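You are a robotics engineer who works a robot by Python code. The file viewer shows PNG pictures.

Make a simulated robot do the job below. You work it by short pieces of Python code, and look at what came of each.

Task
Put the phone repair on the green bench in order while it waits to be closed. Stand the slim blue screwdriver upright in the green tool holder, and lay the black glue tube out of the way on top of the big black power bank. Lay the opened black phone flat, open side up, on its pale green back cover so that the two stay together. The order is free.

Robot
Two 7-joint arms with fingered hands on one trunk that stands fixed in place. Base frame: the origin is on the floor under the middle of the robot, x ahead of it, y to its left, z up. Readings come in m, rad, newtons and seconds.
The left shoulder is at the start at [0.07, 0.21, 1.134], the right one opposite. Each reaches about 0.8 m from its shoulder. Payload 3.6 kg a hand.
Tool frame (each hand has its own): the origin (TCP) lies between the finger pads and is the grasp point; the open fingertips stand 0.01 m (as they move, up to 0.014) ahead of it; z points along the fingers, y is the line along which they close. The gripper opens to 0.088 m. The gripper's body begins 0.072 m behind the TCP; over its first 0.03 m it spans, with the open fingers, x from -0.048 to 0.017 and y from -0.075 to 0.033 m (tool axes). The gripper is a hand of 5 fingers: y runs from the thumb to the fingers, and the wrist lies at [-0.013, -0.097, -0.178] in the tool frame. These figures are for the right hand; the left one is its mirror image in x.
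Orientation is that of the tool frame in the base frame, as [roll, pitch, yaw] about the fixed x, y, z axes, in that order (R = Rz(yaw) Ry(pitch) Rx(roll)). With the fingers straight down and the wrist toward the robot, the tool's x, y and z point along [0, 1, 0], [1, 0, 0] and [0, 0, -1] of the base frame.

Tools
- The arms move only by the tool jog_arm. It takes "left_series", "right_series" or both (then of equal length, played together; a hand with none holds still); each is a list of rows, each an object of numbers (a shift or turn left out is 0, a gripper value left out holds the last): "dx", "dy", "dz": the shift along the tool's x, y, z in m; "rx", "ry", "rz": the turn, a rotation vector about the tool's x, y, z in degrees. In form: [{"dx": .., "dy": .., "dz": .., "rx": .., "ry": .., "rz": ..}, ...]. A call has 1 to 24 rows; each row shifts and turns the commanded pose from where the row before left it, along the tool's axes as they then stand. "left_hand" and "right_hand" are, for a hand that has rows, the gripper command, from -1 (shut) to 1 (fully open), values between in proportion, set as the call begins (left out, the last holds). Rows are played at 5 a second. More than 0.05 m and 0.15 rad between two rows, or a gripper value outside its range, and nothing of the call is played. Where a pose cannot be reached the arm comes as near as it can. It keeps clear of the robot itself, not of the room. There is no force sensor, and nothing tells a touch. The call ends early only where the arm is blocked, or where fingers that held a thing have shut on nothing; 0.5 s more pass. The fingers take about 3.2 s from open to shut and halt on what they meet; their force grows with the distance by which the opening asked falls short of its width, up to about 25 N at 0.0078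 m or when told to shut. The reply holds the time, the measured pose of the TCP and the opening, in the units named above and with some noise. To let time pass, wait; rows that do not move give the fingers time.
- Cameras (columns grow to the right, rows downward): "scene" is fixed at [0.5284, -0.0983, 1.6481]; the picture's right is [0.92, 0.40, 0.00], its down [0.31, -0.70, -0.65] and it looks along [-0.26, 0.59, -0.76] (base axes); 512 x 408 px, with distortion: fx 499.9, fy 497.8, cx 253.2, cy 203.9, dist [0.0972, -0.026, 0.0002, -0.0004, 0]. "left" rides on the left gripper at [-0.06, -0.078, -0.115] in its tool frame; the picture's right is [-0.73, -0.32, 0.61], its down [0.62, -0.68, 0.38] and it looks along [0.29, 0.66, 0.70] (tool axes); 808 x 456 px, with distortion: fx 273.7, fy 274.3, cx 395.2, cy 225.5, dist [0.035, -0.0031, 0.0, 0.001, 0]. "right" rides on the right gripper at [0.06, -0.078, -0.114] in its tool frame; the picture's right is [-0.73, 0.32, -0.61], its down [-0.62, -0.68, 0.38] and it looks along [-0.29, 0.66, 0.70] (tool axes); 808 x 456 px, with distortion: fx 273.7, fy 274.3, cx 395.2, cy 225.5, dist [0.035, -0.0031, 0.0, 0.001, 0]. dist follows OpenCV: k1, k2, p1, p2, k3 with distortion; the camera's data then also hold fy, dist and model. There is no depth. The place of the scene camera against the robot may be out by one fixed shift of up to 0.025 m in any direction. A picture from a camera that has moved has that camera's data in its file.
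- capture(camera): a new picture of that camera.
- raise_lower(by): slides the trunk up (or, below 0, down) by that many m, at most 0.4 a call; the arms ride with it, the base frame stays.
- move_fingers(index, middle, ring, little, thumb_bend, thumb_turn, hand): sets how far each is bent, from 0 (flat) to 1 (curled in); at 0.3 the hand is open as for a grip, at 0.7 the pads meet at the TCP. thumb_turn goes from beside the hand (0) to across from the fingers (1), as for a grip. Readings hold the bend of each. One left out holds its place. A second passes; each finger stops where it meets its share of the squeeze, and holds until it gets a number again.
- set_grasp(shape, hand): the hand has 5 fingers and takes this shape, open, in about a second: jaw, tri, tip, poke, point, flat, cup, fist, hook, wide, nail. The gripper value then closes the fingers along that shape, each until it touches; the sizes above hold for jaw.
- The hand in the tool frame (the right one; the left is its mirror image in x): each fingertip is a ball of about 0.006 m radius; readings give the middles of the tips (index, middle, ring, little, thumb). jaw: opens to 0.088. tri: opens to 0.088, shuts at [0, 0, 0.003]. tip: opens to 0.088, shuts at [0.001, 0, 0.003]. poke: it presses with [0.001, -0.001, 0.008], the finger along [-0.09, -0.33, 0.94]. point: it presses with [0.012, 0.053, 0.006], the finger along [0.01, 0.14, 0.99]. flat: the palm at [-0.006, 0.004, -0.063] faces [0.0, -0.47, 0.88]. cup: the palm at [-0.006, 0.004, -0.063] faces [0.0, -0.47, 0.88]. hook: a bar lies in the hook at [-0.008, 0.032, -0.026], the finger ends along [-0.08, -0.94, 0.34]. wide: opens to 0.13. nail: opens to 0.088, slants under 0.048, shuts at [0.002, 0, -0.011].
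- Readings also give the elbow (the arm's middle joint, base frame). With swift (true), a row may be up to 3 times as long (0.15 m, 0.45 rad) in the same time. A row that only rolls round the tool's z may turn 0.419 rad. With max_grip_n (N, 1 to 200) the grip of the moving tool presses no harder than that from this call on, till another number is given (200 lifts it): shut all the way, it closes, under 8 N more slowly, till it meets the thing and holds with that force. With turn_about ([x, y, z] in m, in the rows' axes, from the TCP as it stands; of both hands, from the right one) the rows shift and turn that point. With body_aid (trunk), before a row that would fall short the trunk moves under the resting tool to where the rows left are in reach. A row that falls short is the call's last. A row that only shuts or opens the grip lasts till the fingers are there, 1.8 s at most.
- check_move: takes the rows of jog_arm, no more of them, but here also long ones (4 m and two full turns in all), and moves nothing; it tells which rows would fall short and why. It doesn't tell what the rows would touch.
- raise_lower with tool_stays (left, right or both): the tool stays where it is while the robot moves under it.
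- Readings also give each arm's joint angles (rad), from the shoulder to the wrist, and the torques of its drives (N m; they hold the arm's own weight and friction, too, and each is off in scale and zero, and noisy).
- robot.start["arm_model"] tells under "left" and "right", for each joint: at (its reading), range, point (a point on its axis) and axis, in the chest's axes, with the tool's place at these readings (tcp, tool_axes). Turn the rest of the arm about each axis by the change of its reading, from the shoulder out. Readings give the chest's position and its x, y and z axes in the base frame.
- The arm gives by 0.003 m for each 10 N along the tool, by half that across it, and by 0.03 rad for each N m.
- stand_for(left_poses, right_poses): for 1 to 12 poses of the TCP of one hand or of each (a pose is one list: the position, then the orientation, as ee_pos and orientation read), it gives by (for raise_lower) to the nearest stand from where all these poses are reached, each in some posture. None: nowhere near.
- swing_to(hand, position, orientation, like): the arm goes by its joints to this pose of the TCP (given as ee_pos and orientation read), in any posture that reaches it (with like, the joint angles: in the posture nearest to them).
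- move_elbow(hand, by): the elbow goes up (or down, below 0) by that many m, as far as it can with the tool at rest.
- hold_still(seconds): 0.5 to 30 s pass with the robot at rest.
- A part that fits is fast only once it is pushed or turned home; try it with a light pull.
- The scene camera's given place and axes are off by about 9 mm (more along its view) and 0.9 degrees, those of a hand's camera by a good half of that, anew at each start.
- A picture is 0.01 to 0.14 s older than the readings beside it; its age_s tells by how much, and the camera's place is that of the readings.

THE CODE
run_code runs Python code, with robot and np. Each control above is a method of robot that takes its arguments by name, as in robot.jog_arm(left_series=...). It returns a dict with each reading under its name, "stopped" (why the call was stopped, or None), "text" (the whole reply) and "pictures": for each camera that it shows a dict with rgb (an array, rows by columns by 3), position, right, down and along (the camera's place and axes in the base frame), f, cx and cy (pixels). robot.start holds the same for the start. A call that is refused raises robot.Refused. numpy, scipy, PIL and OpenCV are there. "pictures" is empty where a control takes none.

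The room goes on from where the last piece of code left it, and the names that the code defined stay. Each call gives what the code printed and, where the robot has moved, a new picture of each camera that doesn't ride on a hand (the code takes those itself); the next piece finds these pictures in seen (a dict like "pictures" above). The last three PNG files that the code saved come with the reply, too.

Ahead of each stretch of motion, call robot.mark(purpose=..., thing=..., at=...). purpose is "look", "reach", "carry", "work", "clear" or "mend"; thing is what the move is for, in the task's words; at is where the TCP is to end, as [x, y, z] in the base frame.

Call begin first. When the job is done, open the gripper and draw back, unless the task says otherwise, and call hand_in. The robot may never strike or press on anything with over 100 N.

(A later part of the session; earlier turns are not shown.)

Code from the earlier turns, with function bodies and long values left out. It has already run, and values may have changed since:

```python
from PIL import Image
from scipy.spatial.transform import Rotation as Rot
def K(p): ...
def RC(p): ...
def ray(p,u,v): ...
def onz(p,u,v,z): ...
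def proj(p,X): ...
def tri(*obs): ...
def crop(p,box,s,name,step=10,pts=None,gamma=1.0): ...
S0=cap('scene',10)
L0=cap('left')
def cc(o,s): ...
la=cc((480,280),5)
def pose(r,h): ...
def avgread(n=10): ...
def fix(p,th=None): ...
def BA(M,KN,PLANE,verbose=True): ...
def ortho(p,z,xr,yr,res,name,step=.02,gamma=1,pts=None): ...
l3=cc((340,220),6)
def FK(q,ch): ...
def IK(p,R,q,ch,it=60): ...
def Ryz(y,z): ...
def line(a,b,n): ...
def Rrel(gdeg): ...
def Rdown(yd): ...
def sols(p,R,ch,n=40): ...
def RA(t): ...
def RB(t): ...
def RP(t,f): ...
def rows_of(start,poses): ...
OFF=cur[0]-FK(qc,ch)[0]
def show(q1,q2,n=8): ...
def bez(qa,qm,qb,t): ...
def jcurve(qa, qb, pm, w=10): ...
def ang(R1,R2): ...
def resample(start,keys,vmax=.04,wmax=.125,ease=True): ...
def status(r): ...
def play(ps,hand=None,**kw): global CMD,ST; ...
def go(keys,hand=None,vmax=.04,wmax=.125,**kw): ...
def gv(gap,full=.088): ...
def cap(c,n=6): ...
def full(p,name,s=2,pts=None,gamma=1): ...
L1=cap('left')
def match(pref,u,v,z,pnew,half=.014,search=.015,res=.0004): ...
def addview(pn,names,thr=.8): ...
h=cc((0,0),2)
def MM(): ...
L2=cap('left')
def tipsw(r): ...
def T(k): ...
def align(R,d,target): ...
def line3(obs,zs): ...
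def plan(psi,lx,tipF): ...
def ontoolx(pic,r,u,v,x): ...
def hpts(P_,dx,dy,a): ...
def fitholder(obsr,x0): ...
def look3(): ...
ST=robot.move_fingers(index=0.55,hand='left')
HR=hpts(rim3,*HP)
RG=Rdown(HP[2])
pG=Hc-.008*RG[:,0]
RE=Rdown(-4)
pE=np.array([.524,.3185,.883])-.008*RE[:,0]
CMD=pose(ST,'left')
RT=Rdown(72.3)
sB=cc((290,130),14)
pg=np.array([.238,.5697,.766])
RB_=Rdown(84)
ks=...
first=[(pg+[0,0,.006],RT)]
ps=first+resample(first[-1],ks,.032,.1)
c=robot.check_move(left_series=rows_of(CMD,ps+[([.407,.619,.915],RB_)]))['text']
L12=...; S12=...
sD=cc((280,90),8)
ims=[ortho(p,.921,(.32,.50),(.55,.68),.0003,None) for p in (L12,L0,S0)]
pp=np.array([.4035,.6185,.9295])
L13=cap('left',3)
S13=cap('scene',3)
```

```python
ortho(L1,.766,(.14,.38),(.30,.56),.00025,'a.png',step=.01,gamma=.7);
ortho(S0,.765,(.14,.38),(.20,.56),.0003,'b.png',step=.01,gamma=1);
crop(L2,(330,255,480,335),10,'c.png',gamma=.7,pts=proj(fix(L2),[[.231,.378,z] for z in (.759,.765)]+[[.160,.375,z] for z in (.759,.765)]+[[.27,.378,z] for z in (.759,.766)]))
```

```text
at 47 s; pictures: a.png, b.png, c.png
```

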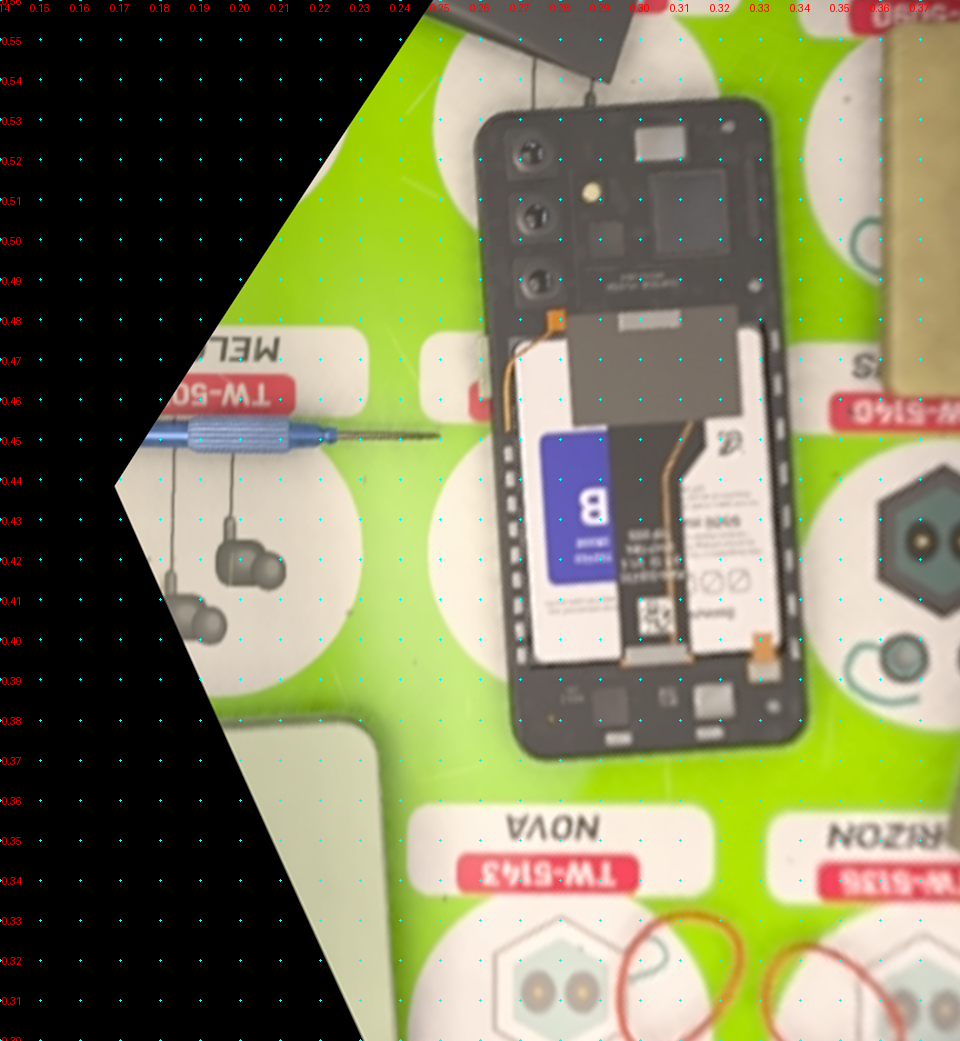

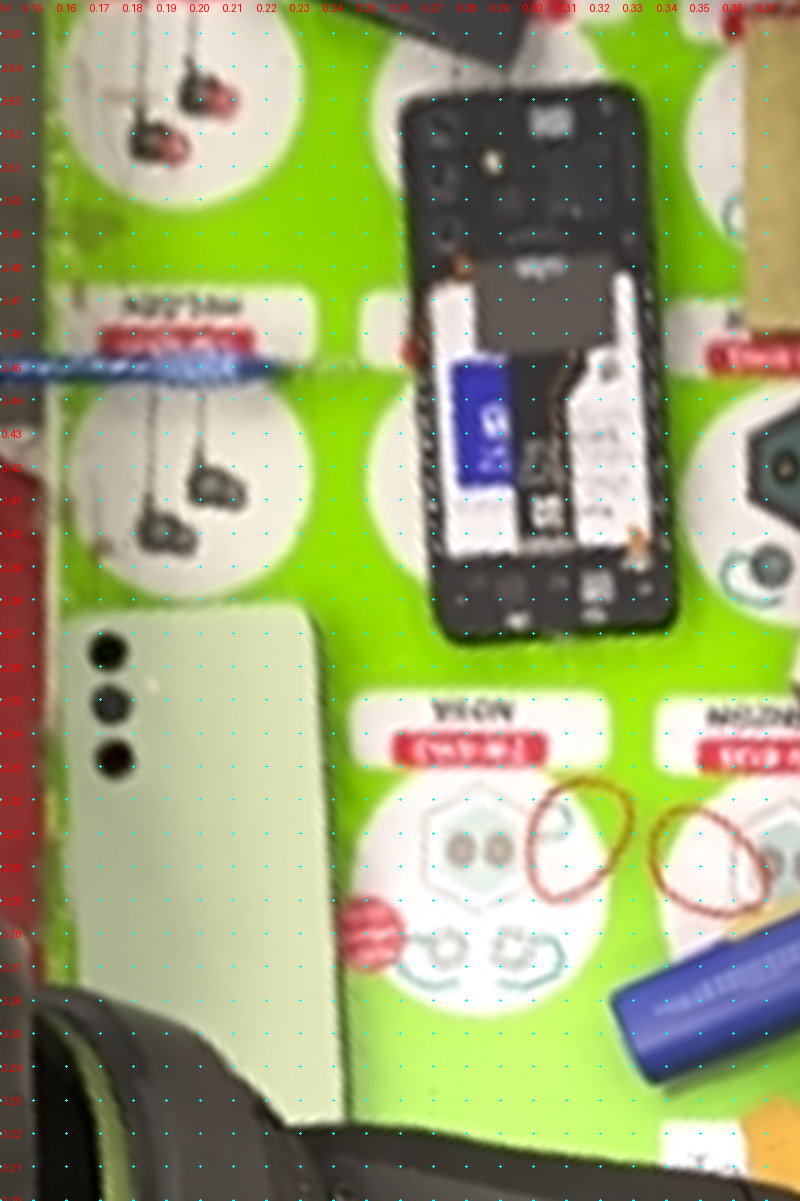

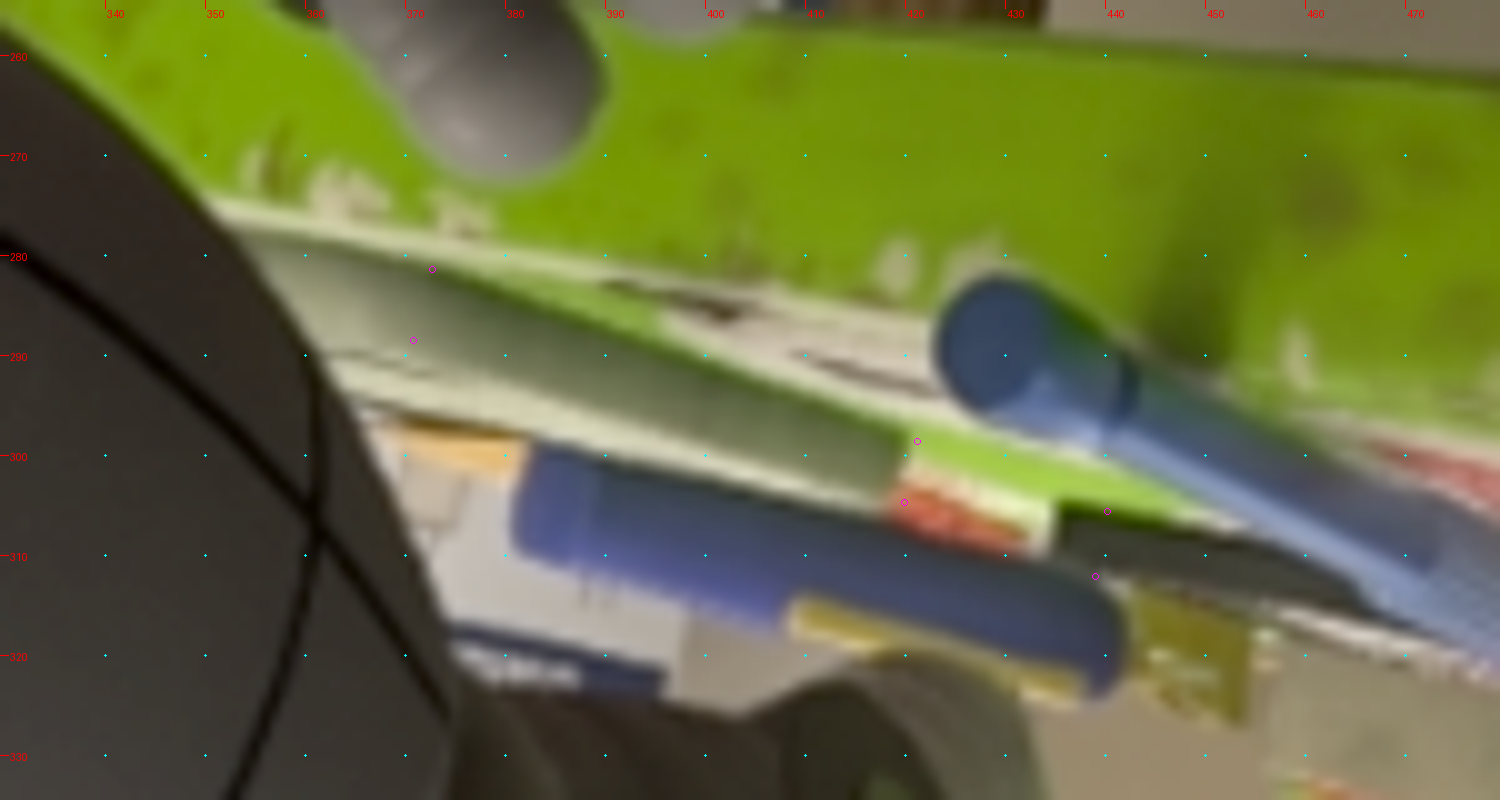

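```python
print('cover bottom',onz(fix(L0),*la(1630,549),.766))
RPH=Rdown(3.6);pP=np.array([.3003,.4515,.766])
robot.mark(purpose='clear',thing='black glue tube',at=[.40,.612,.965])
play([(pp+[0,0,.003],RB_)]*3,hand=gv(.036))
ks=[([.402,.615,.96],RB_),([.365,.565,.972],Rdown(62)),([.32,.495,.94],Rdown(30)),([.302,.457,.87],Rdown(8)),(pP+[0,0,.034],RPH)]
ps=resample(CMD,ks,.036,.125)
c=robot.check_move(left_series=rows_of(CMD,ps+[(pP,RPH),([.24,.445,.79],RPH),([.205,.39,.79],RPH),([.2,.295,.79],RPH),([.2,.295,.77],RPH),([.2,.295,.81],RPH)]))['text'];print(c,len(ps))
if c.startswith('every'):
    robot.mark(purpose='reach',thing='opened black phone',at=[.3003,.4515,.768])
    play(ps,hand=1)
    L14=cap('left');S14=cap('scene');ST14=ST
    full(L14,'a.png',gamma=.7,pts=proj(fix(L14),list(tipsw(ST))+list(tipsw(ST)*[1,1,0]+[0,0,.765])));crop(S14,(140,120,400,340),5,'b.png',20,gamma=.7)
    ortho(L14,.766,(.14,.38),(.20,.56),.0003,'c.png',step=.01,gamma=.7,pts=tipsw(ST)[[0,1,4]])
```

```text
cover bottom [0.2426 0.2199 0.766 ]
t 47.8 stopped None pos [0.4053 0.6185 0.934 ] err [0.0018 0.     0.0015] rot 0.0077 gap 0.0379 
 q [0.321, 1.442, -0.709, 1.557, 0.749, -1.253, 1.794] tq [5.94, 15.38, 6.47, 0.29, -0.4, -0.1, -0.03] 
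 tips [[-0.007, 0.0224, 0.0028], [0.0083, 0.0228, 0.0031], [0.0205, -0.0058, -0.05], [0.0314, -0.0059, -0.055], [0.0, -0.0307, 0.002]] [0.54, 0.54, 0.98, 0.98, 0.54, 1.0] chest [0.0018, 0.0025, 1.2727]
every row is in reach
left fingertips at the last pose, as now bent (base frame): [[0.224, 0.289, 0.807], [0.223, 0.304, 0.807], [0.194, 0.315, 0.86], [0.193, 0.325, 0.865], [0.17, 0.292, 0.808]] 15
t 51.4 stopped None pos [0.2995 0.4507 0.801 ] err [-0.0008 -0.0008  0.001 ] rot 0.0079 gap 0.0828 
 q [0.314, 1.553, -1.464, 1.862, -0.578, -0.414, 2.169] tq [2.98, 13.2, 4.11, 1.14, -0.05, -0.47, -0.09] 
 tips [[-0.0071, 0.049, 0.003], [0.0067, 0.0486, 0.0045], [0.021, -0.006, -0.0468], [0.0304, -0.0077, -0.052], [-0.0007, -0.0502, 0.0005]] [0.3, 0.3, 0.95, 0.96, 0.34, 0.97] chest [0.0015, 0.0027, 1.2727]
at 51 s; pictures: scene, a.png, b.png, c.png
```

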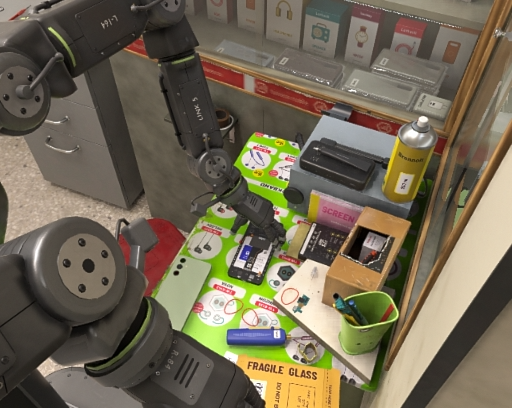

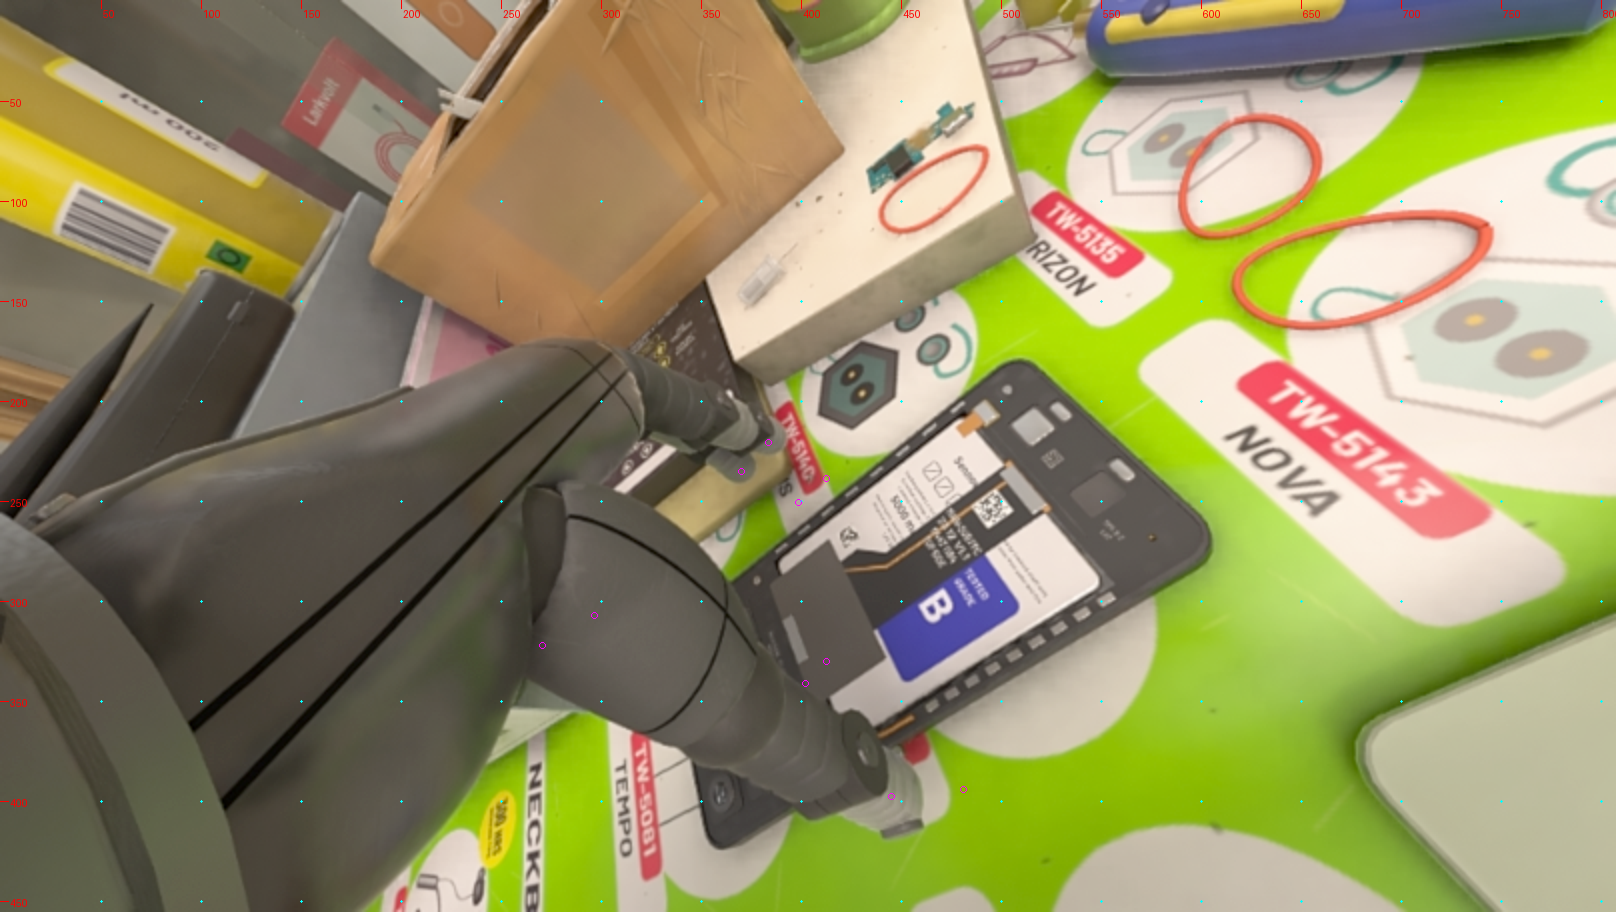

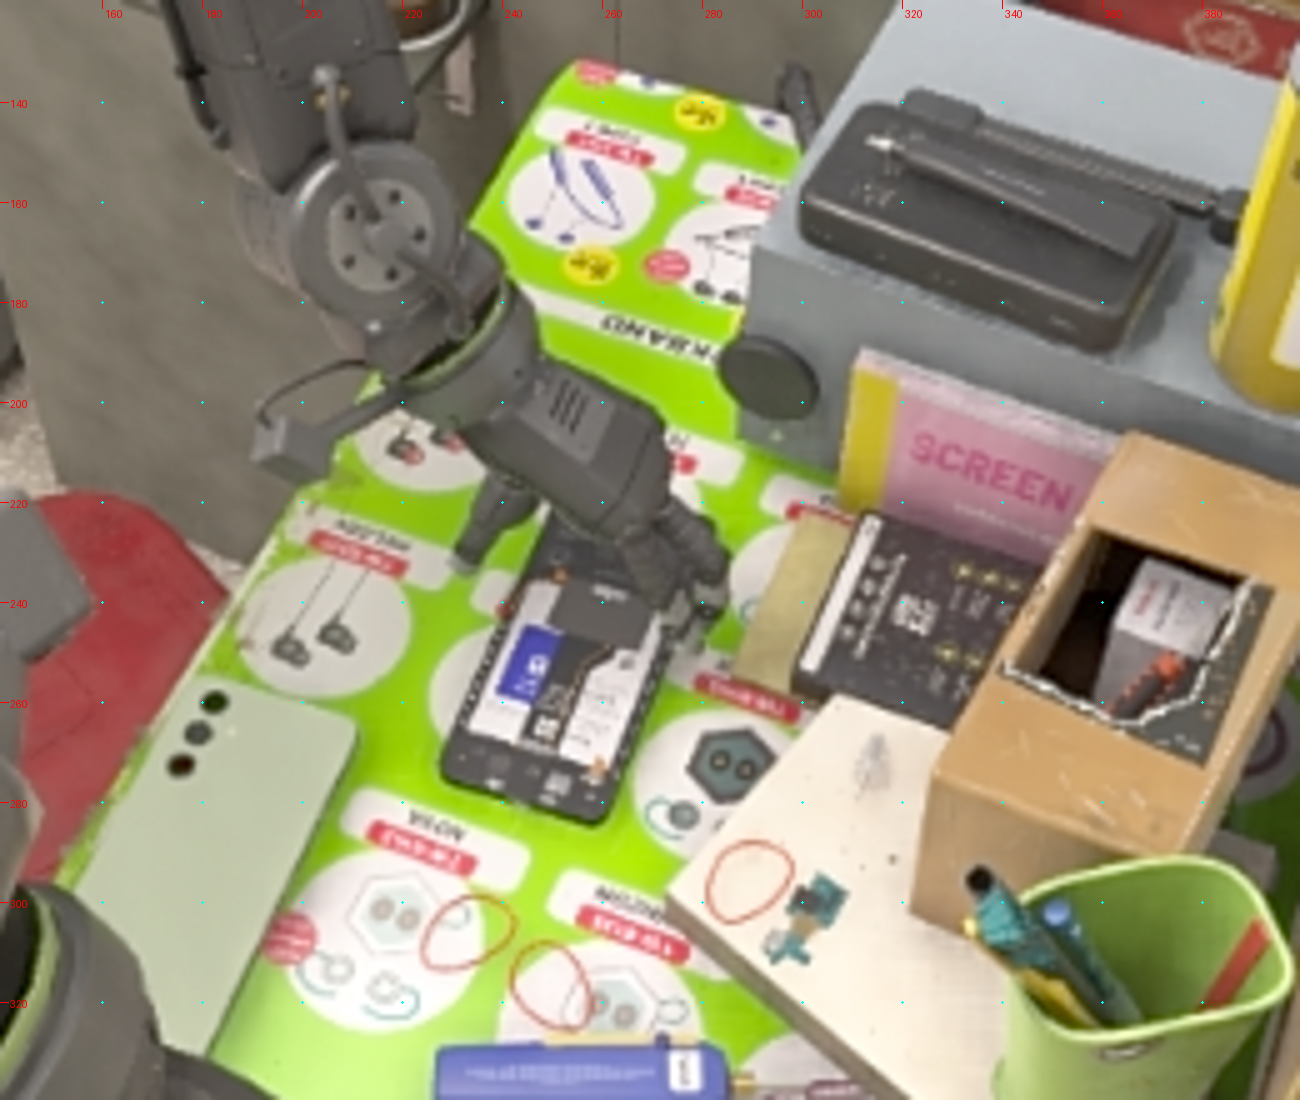

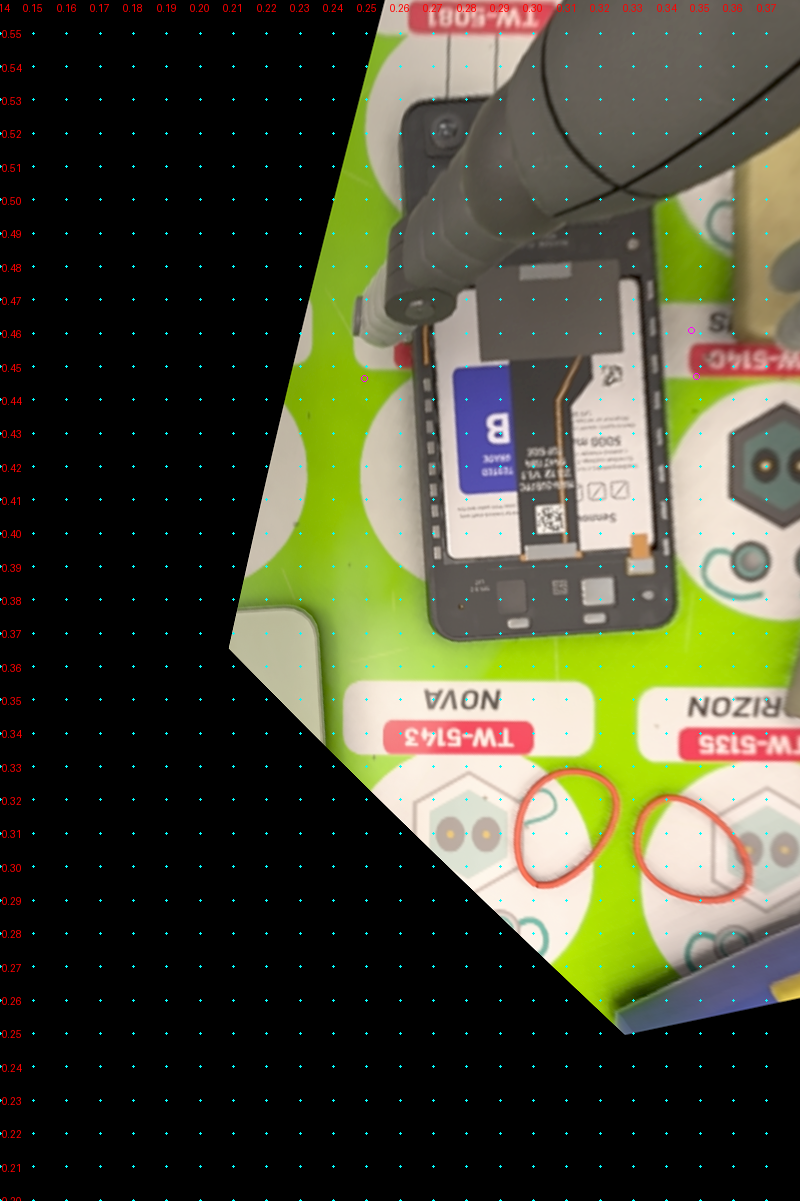

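```python
RPH2=RPH@Rot.from_euler('x',-1.1,degrees=True).as_matrix();print((RPH2@[0,-.043,0])[2])
pg=np.array([.3017,.4508,.765])
play([(pg+[0,0,.024],RPH2),(pg+[0,0,.011],RPH2),(pg+[0,0,.003],RPH2),(pg,RPH2)],hand=gv(.083))
play([(pg,RPH2)]*4,hand=-1,max_grip_n=12)
L15=cap('left',2);S15=cap('scene',2);ST15=ST
crop(L15,(290,120,690,456),4,'a.png',20,gamma=.7,pts=proj(fix(L15),tipsw(ST)))
crop(S15,(205,200,305,300),11,'b.png',gamma=.6)
ortho(L15,.766,(.20,.38),(.34,.56),.00025,'c.png',step=.01,gamma=.7,pts=tipsw(ST)[[0,1,4]]);print(tipsw(ST))
```

```text
-0.0008254900231866557
t 52.8 stopped None pos [0.3025 0.4519 0.7684] err [0.0008 0.0011 0.0034] rot 0.0114 gap 0.0831 
 q [0.274, 1.447, -1.459, 1.742, -0.717, -0.443, 2.286] tq [1.18, 11.95, 2.41, -0.26, 0.14, 0.24, -0.11] 
 tips [[-0.0064, 0.0469, 0.0029], [0.0073, 0.0473, 0.0033], [0.021, -0.006, -0.0468], [0.0304, -0.0077, -0.052], [0.0004, -0.0486, 0.0014]] [0.32, 0.32, 0.95, 0.96, 0.32, 0.97] chest [0.0013, 0.0023, 1.273]
t 55.2 stopped None pos [0.3027 0.4512 0.7701] err [0.001  0.0004 0.0051] rot 0.0144 gap 0.0703 
 q [0.279, 1.45, -1.461, 1.742, -0.698, -0.431, 2.271] tq [1.49, 10.88, 1.79, -0.11, 0.24, 0.2, -0.16] 
 tips [[-0.0088, 0.0376, 0.004], [0.0067, 0.039, 0.0036], [0.0212, -0.0057, -0.0519], [0.0298, -0.007, -0.0561], [0.0002, -0.043, 0.0036]] [0.4, 0.4, 0.99, 1.0, 0.36, 0.98] chest [0.0012, 0.002, 1.2729]
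[[0.3409 0.4451 0.7665]
 [0.3412 0.4607 0.7671]
 [0.2949 0.4713 0.8221]
 [0.2929 0.4798 0.8264]
 [0.2598 0.4484 0.7659]]
at 55 s; pictures: scene, a.png, b.png, c.png
```

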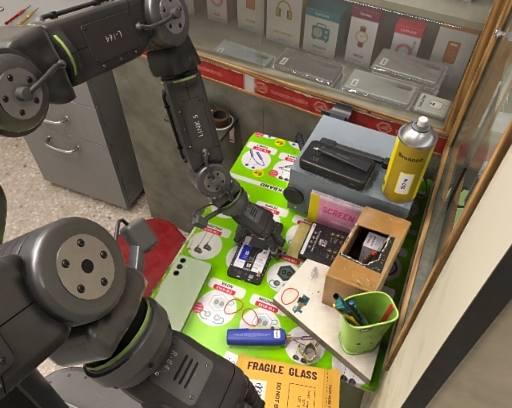

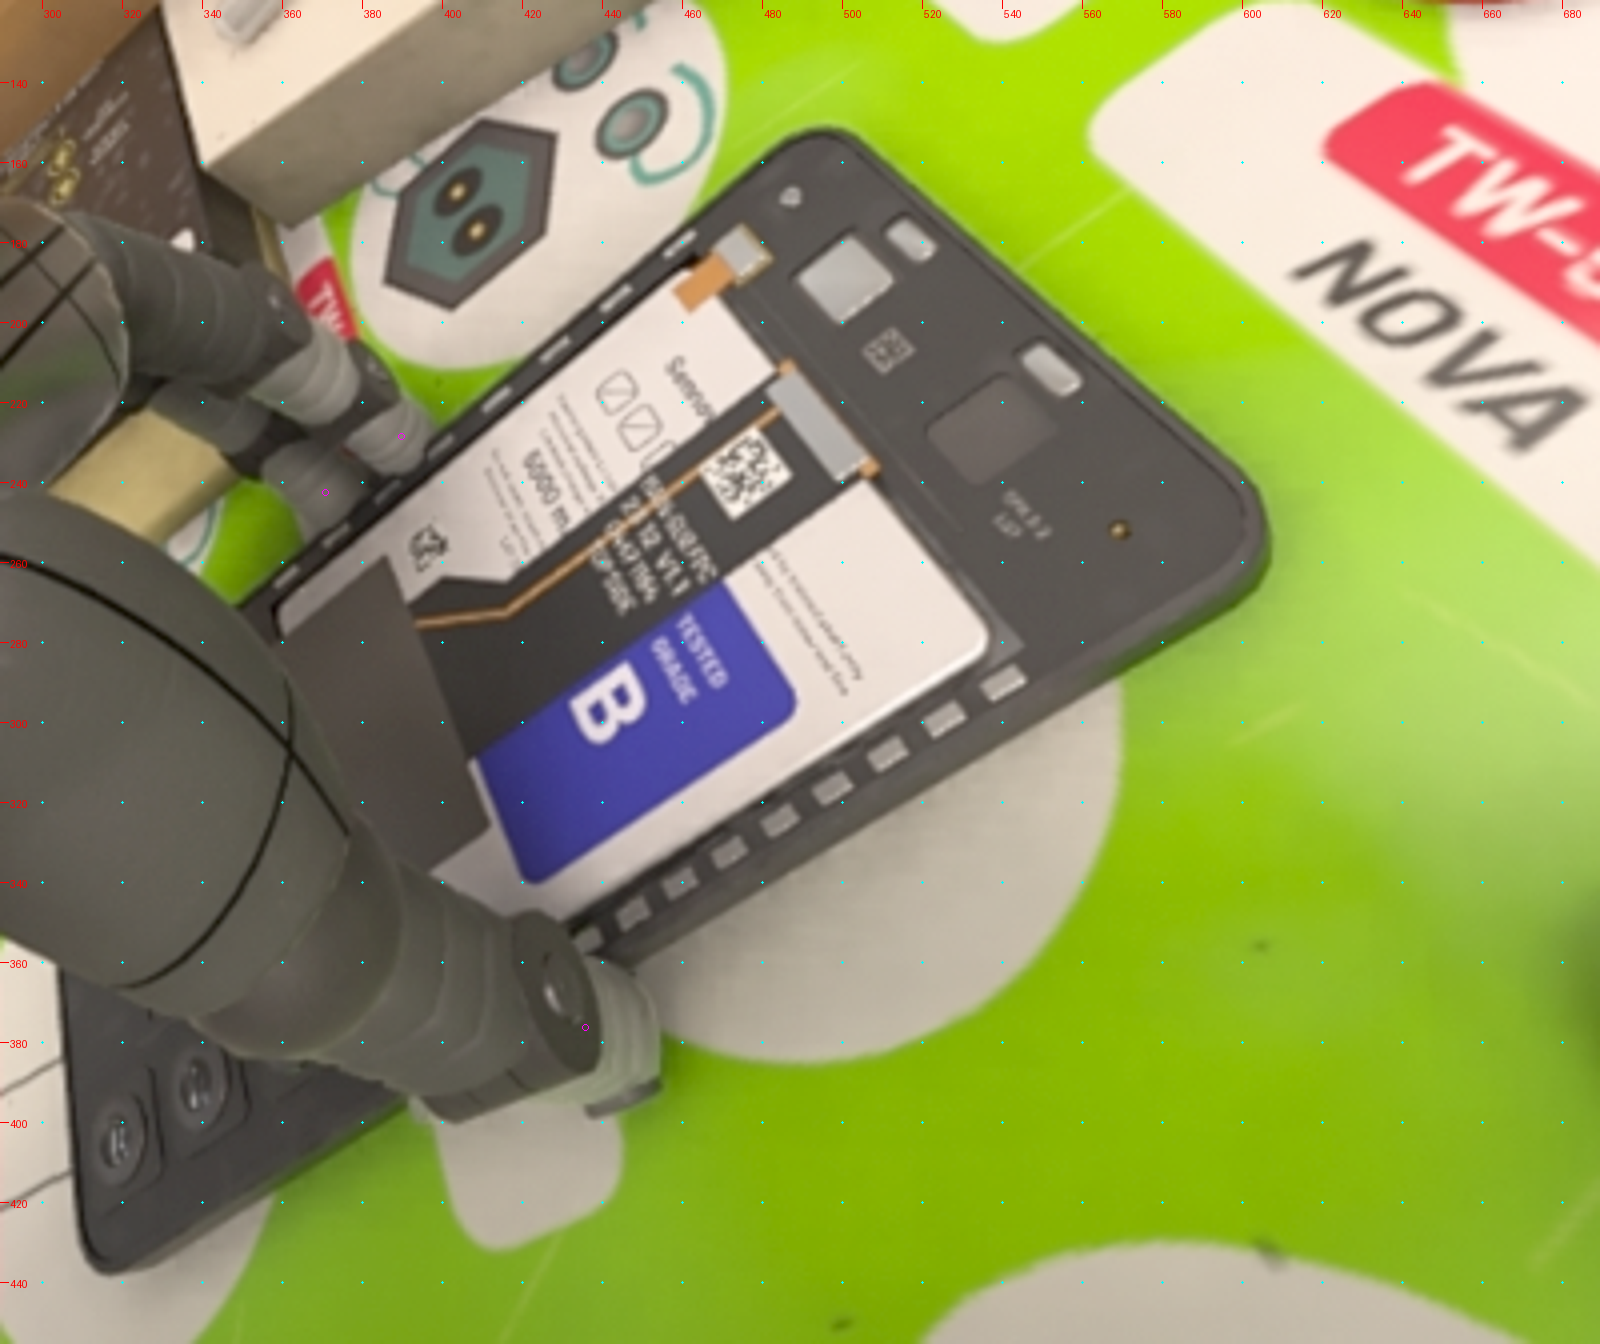

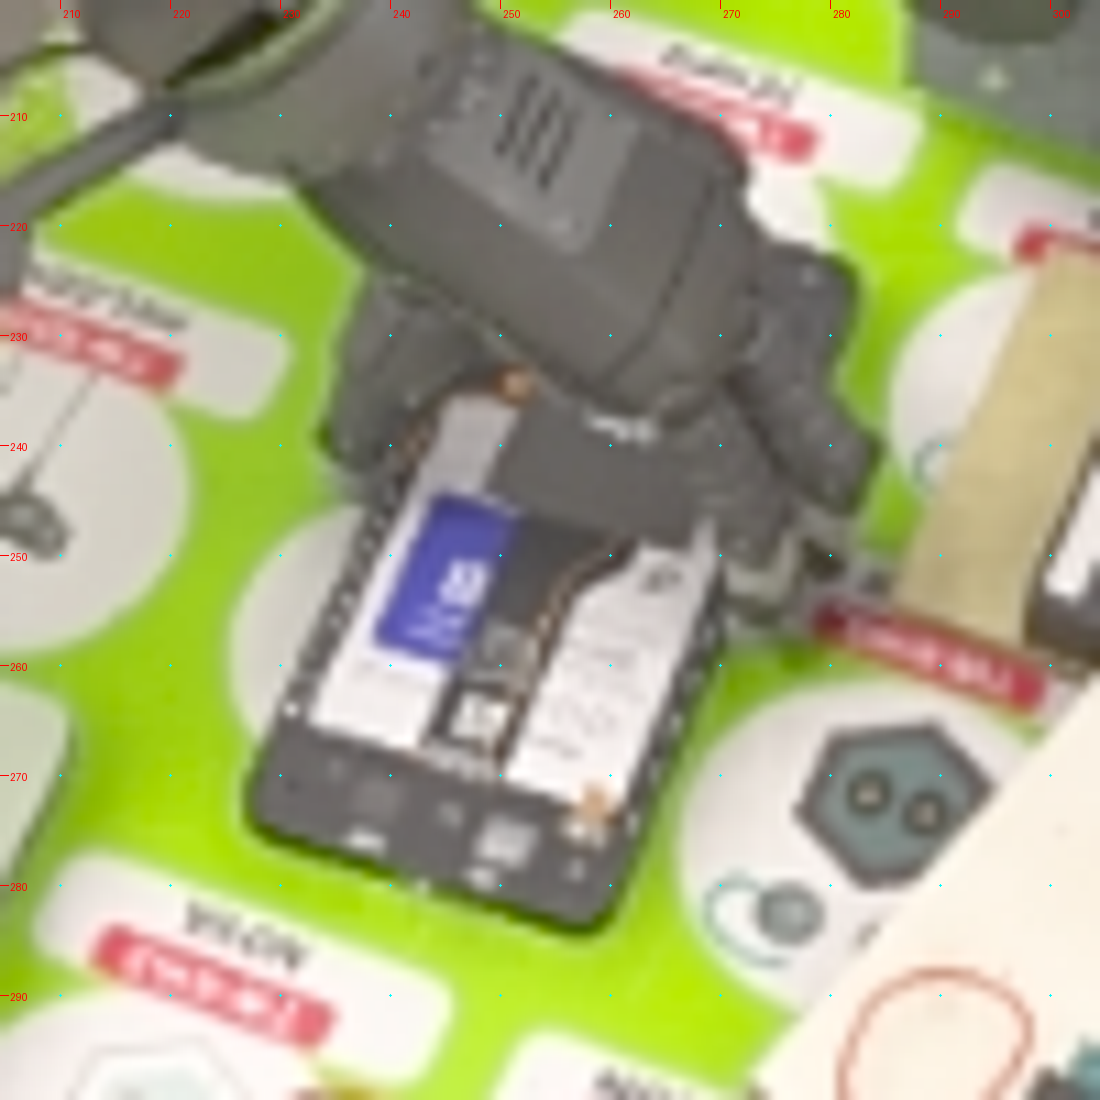

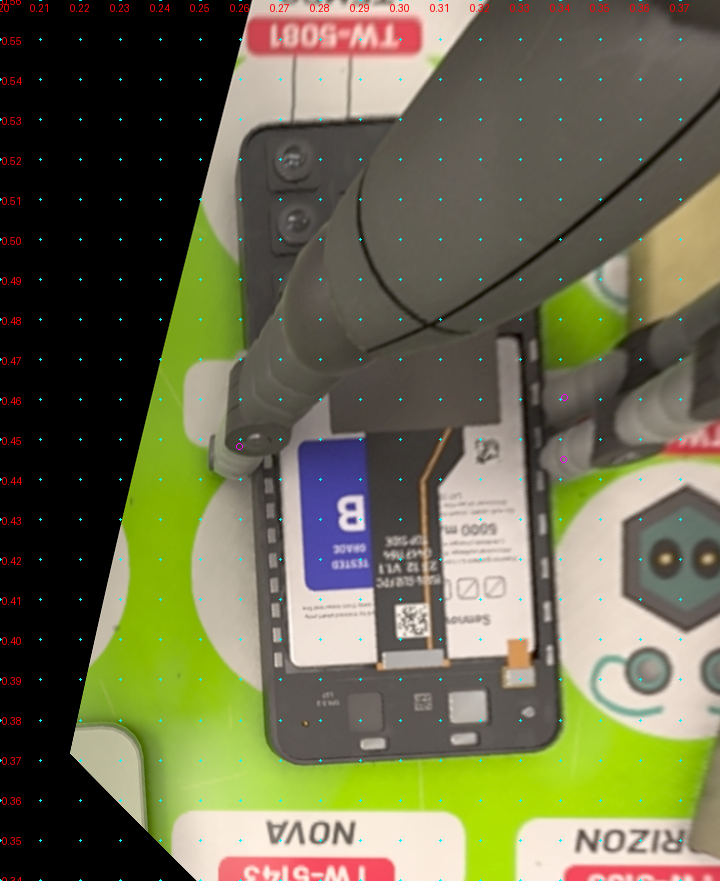

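```python
RPH3=Rot.from_euler('z',.7,degrees=True).as_matrix()@RPH2
pts_=[(.3017,.4508,.772),(.3005,.451,.782),(.288,.447,.789),(.262,.43,.790),(.235,.40,.790),(.216,.365,.790),(.206,.33,.789),(.2035,.305,.787),(.2032,.2945,.783),(.2032,.2945,.780)]
ps=[(np.array(p),RPH2 if i<3 else RPH3) for i,p in enumerate(pts_)]
robot.mark(purpose='carry',thing='opened black phone',at=[.2032,.2945,.777])
play(ps)
L16=cap('left',1);S16=cap('scene',1);ST16=ST
crop(L16,(290,60,750,456),3,'a.png',20,gamma=.7,pts=proj(fix(L16),tipsw(ST)))
crop(S16,(120,220,240,350),9,'b.png',gamma=.6)
ortho(L16,.770,(.12,.28),(.18,.42),.00025,'c.png',step=.01,gamma=.7,pts=tipsw(ST)[[0,1,4]]);print(tipsw(ST))
```

```text
t 57.8 stopped None pos [0.2047 0.2936 0.7798] err [ 0.0015 -0.0009 -0.0002] rot 0.0022 gap 0.0716 
 q [0.091, 1.312, -1.562, 2.175, -0.674, -1.031, 2.047] tq [1.39, 10.25, 2.34, 3.78, -0.56, -0.39, -0.07] 
 tips [[-0.0073, 0.039, 0.0032], [0.0067, 0.039, 0.0036], [0.0211, -0.0045, -0.0549], [0.0302, -0.0046, -0.0587], [0.0003, -0.0421, 0.0034]] [0.39, 0.4, 1.0, 1.0, 0.37, 0.98] chest [0.001, 0.002, 1.2735]
[[0.2442 0.2893 0.7773]
 [0.2431 0.3033 0.7769]
 [0.1976 0.3142 0.8346]
 [0.1967 0.3233 0.8384]
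 [0.1628 0.2907 0.7756]]
at 58 s; pictures: scene, a.png, b.png, c.png
```

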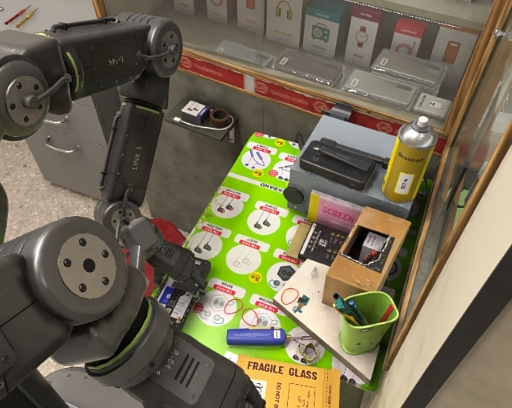

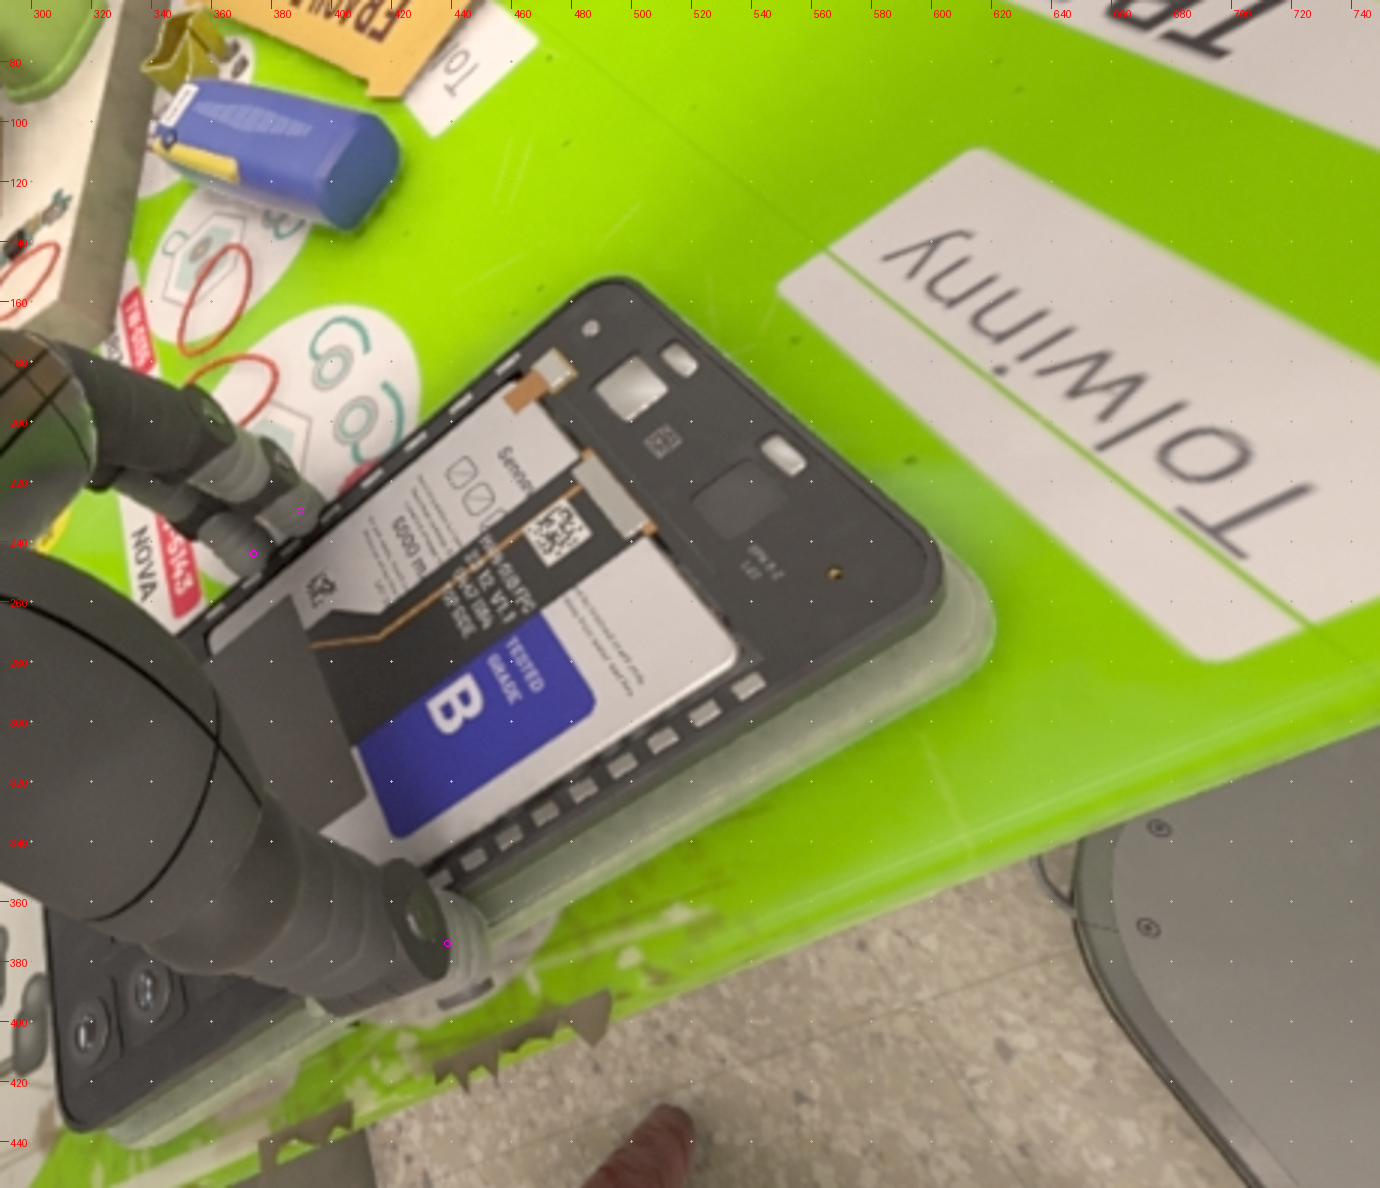

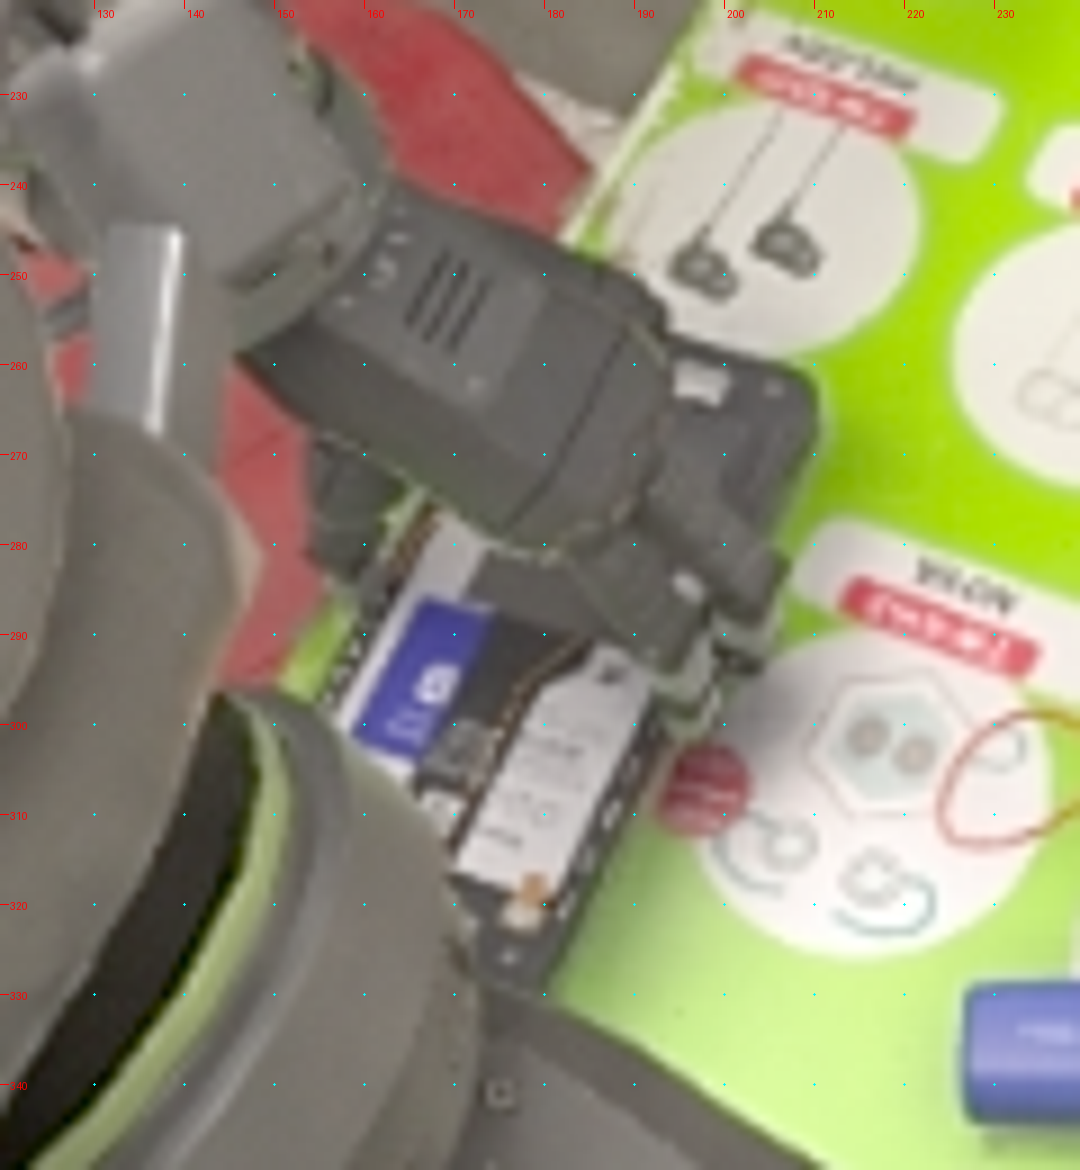

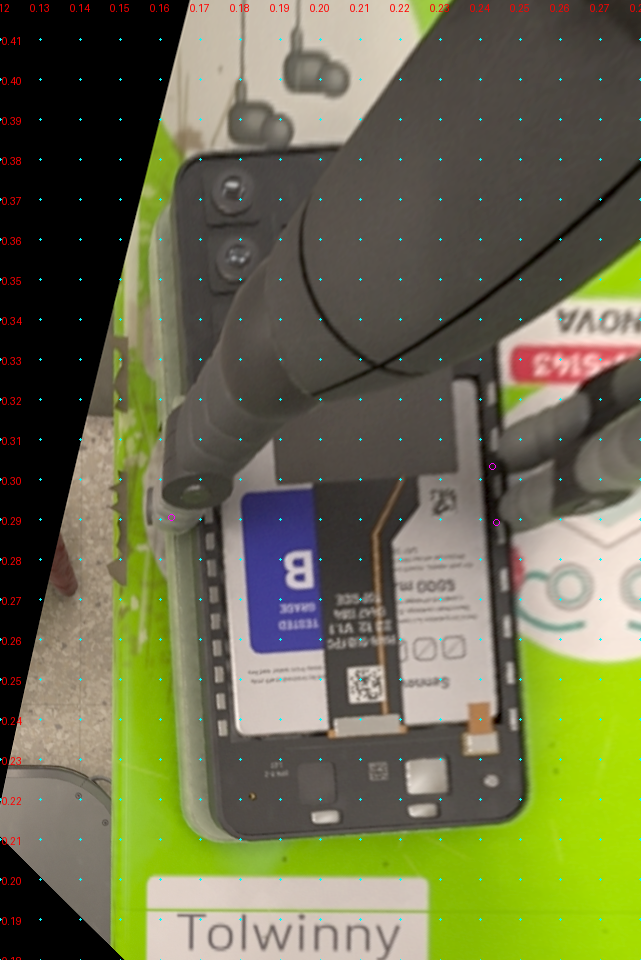

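```python
pp=np.array([.2028,.2947,.7768])
play([(pp+[0,0,.001],RPH3),(pp,RPH3)])
robot.mark(purpose='clear',thing='opened black phone',at=[.21,.297,.82])
play([(pp,RPH3),(pp,RPH3),(pp,RPH3),(pp+[0,0,.001],RPH3)],hand=1)
ch=np.array(ST['chest position'])+OFF;qc=np.array(ST['left_joint angles'])
pA=pG+[0,0,.075]
ks=[(pp+[0,0,.03],RPH3),([.245,.31,.865],Rdown(0)),([.33,.335,.935],Rdown(-12)),([.42,.355,.985],Rdown(-28)),([.495,.352,1.0],Rdown(-42)),([.538,.328,.985],RG),(pA,RG)]
ps=resample(CMD,ks,.036,.125)
print(robot.check_move(left_series=rows_of(CMD,ps+[(pG,RG),(pG-[0,0,.02],RG),(pE,RE),(pE-[0,0,.02],RE),(pE+[0,0,.1],RE)]))['text'],len(ps))
q=qc
for P_,R_ in ps: q,e=IK(P_,R_,q,ch);print(np.round(q,2),round(e,4))
```

```text
t 58.4 stopped None pos [0.2044 0.295  0.7775] err [0.0016 0.0003 0.0007] rot 0.0022 gap 0.0716 
 q [0.089, 1.307, -1.56, 2.162, -0.677, -1.026, 2.053] tq [0.97, 10.5, 2.14, 3.24, -0.54, -0.29, -0.02] 
 tips [[-0.0073, 0.039, 0.0032], [0.0067, 0.039, 0.0036], [0.0211, -0.0045, -0.0549], [0.0302, -0.0046, -0.0587], [0.0003, -0.0421, 0.0034]] [0.39, 0.4, 1.0, 1.0, 0.37, 0.98] chest [0.001, 0.0019, 1.2735]
t 60.2 stopped None pos [0.2044 0.2952 0.7776] err [ 0.0016  0.0005 -0.0002] rot 0.0022 gap 0.0873 
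 q [0.089, 1.307, -1.56, 2.162, -0.677, -1.026, 2.053] tq [1.26, 10.65, 1.83, 3.62, -0.45, -0.32, -0.04] 
 tips [[-0.0083, 0.0489, 0.0022], [0.0071, 0.0492, 0.0034], [0.0211, -0.0068, -0.0472], [0.0302, -0.0073, -0.0521], [0.0004, -0.0502, 0.0011]] [0.3, 0.3, 0.95, 0.96, 0.3, 0.97] chest [0.001, 0.0018, 1.2735]
every row is in reach
left fingertips at the last pose, as now bent (base frame): [[0.572, 0.3, 0.981], [0.573, 0.315, 0.98], [0.519, 0.332, 1.03], [0.519, 0.342, 1.035], [0.474, 0.314, 0.982]] 15
[ 0.09  1.36 -1.56  2.23 -0.66 -1.04  2.03] 0.0
[ 0.12  1.45 -1.55  2.34 -0.62 -1.02  1.99] 0.0
[ 0.18  1.55 -1.5   2.4  -0.5  -0.93  1.9 ] 0.0
[ 0.25  1.63 -1.44  2.43 -0.36 -0.82  1.8 ] 0.0
[ 0.3   1.69 -1.36  2.43 -0.2  -0.7   1.67] 0.0
[ 0.34  1.73 -1.25  2.41  0.01 -0.59  1.49] 0.0
[ 0.32  1.75 -1.11  2.36  0.28 -0.5   1.24] 0.0
[ 0.23  1.76 -0.9   2.28  0.64 -0.41  0.89] 0.0
[ 0.08  1.75 -0.64  2.18  1.08 -0.39  0.44] 0.0
[-0.    1.64 -0.42  2.07  1.41 -0.52  0.02] 0.0
[ 0.12  1.36 -0.3   1.93  1.48 -0.86 -0.26] 0.0
[ 0.34  1.17 -0.34  1.77  1.48 -1.08 -0.46] 0.0
[ 0.51  1.02 -0.42  1.62  1.44 -1.18 -0.58] 0.0
[ 0.58  0.93 -0.48  1.52  1.42 -1.2  -0.66] 0.0
[ 0.57  0.9  -0.49  1.48  1.4  -1.17 -0.68] 0.0
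at 60 s; pictures: scene
```

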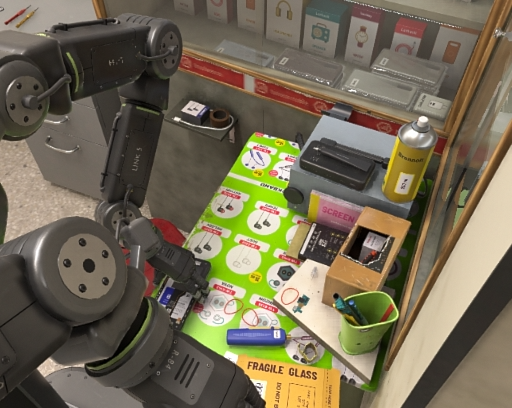

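```python
ks=[(pp+[0,0,.025],RPH3),([.255,.305,.835],Rdown(1)),([.34,.325,.885],Rdown(-8)),([.41,.345,.955],Rdown(-22)),([.48,.348,.993],Rdown(-38)),([.536,.328,.983],RG),(pA,RG)]
ps=resample(CMD,ks,.036,.125)
c=robot.check_move(left_series=rows_of(CMD,ps+[(pG,RG),(pG-[0,0,.02],RG),(pE,RE),(pE-[0,0,.02],RE),(pE+[0,0,.1],RE)]))['text'];print(c,len(ps))
if c.startswith('every'):
    robot.mark(purpose='mend',thing='green tool holder',at=[float(v) for v in pG])
    play(ps)
    L17=cap('left');S17=cap('scene');R17=cap('right');ST17=ST
    tw=tipsw(ST)[[0,1,4]];tw2=tw.copy();tw2[:,2]=.88;print(tw)
    crop(L17,(300,120,640,456),4,'a.png',20,gamma=.7,pts=proj(fix(L17),list(tw)+list(tw2)+list(HR)))
    crop(S17,(140,200,420,380),5,'b.png',20,gamma=.7)
    crop(R17,(0,0,240,240),4,'c.png',20,pts=proj(fix(R17),list(tw)+list(tw2)))
```

```text
every row is in reach
left fingertips at the last pose, as now bent (base frame): [[0.573, 0.299, 0.981], [0.573, 0.314, 0.98], [0.52, 0.332, 1.03], [0.519, 0.342, 1.035], [0.474, 0.314, 0.982]] 14
t 63.6 stopped None pos [0.5442 0.3227 0.9585] err [-0.0006  0.0008  0.0005] rot 0.0045 gap 0.0873 
 q [0.866, 1.082, -1.014, 1.489, 1.648, -0.918, -0.663] tq [12.55, 6.92, 7.61, 1.53, 0.28, 0.56, -0.03] 
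 tips [[-0.0069, 0.0492, 0.0023], [0.0071, 0.0492, 0.0034], [0.0206, -0.0066, -0.0461], [0.0302, -0.0073, -0.0521], [0.0004, -0.0502, 0.0011]] [0.3, 0.3, 0.95, 0.96, 0.3, 0.97] chest [0.0029, 0.003, 1.2752]
[[0.5717 0.2813 0.9561]
 [0.5821 0.2906 0.955 ]
 [0.5112 0.3605 0.9575]]
at 64 s; pictures: scene, a.png, b.png, c.png
```

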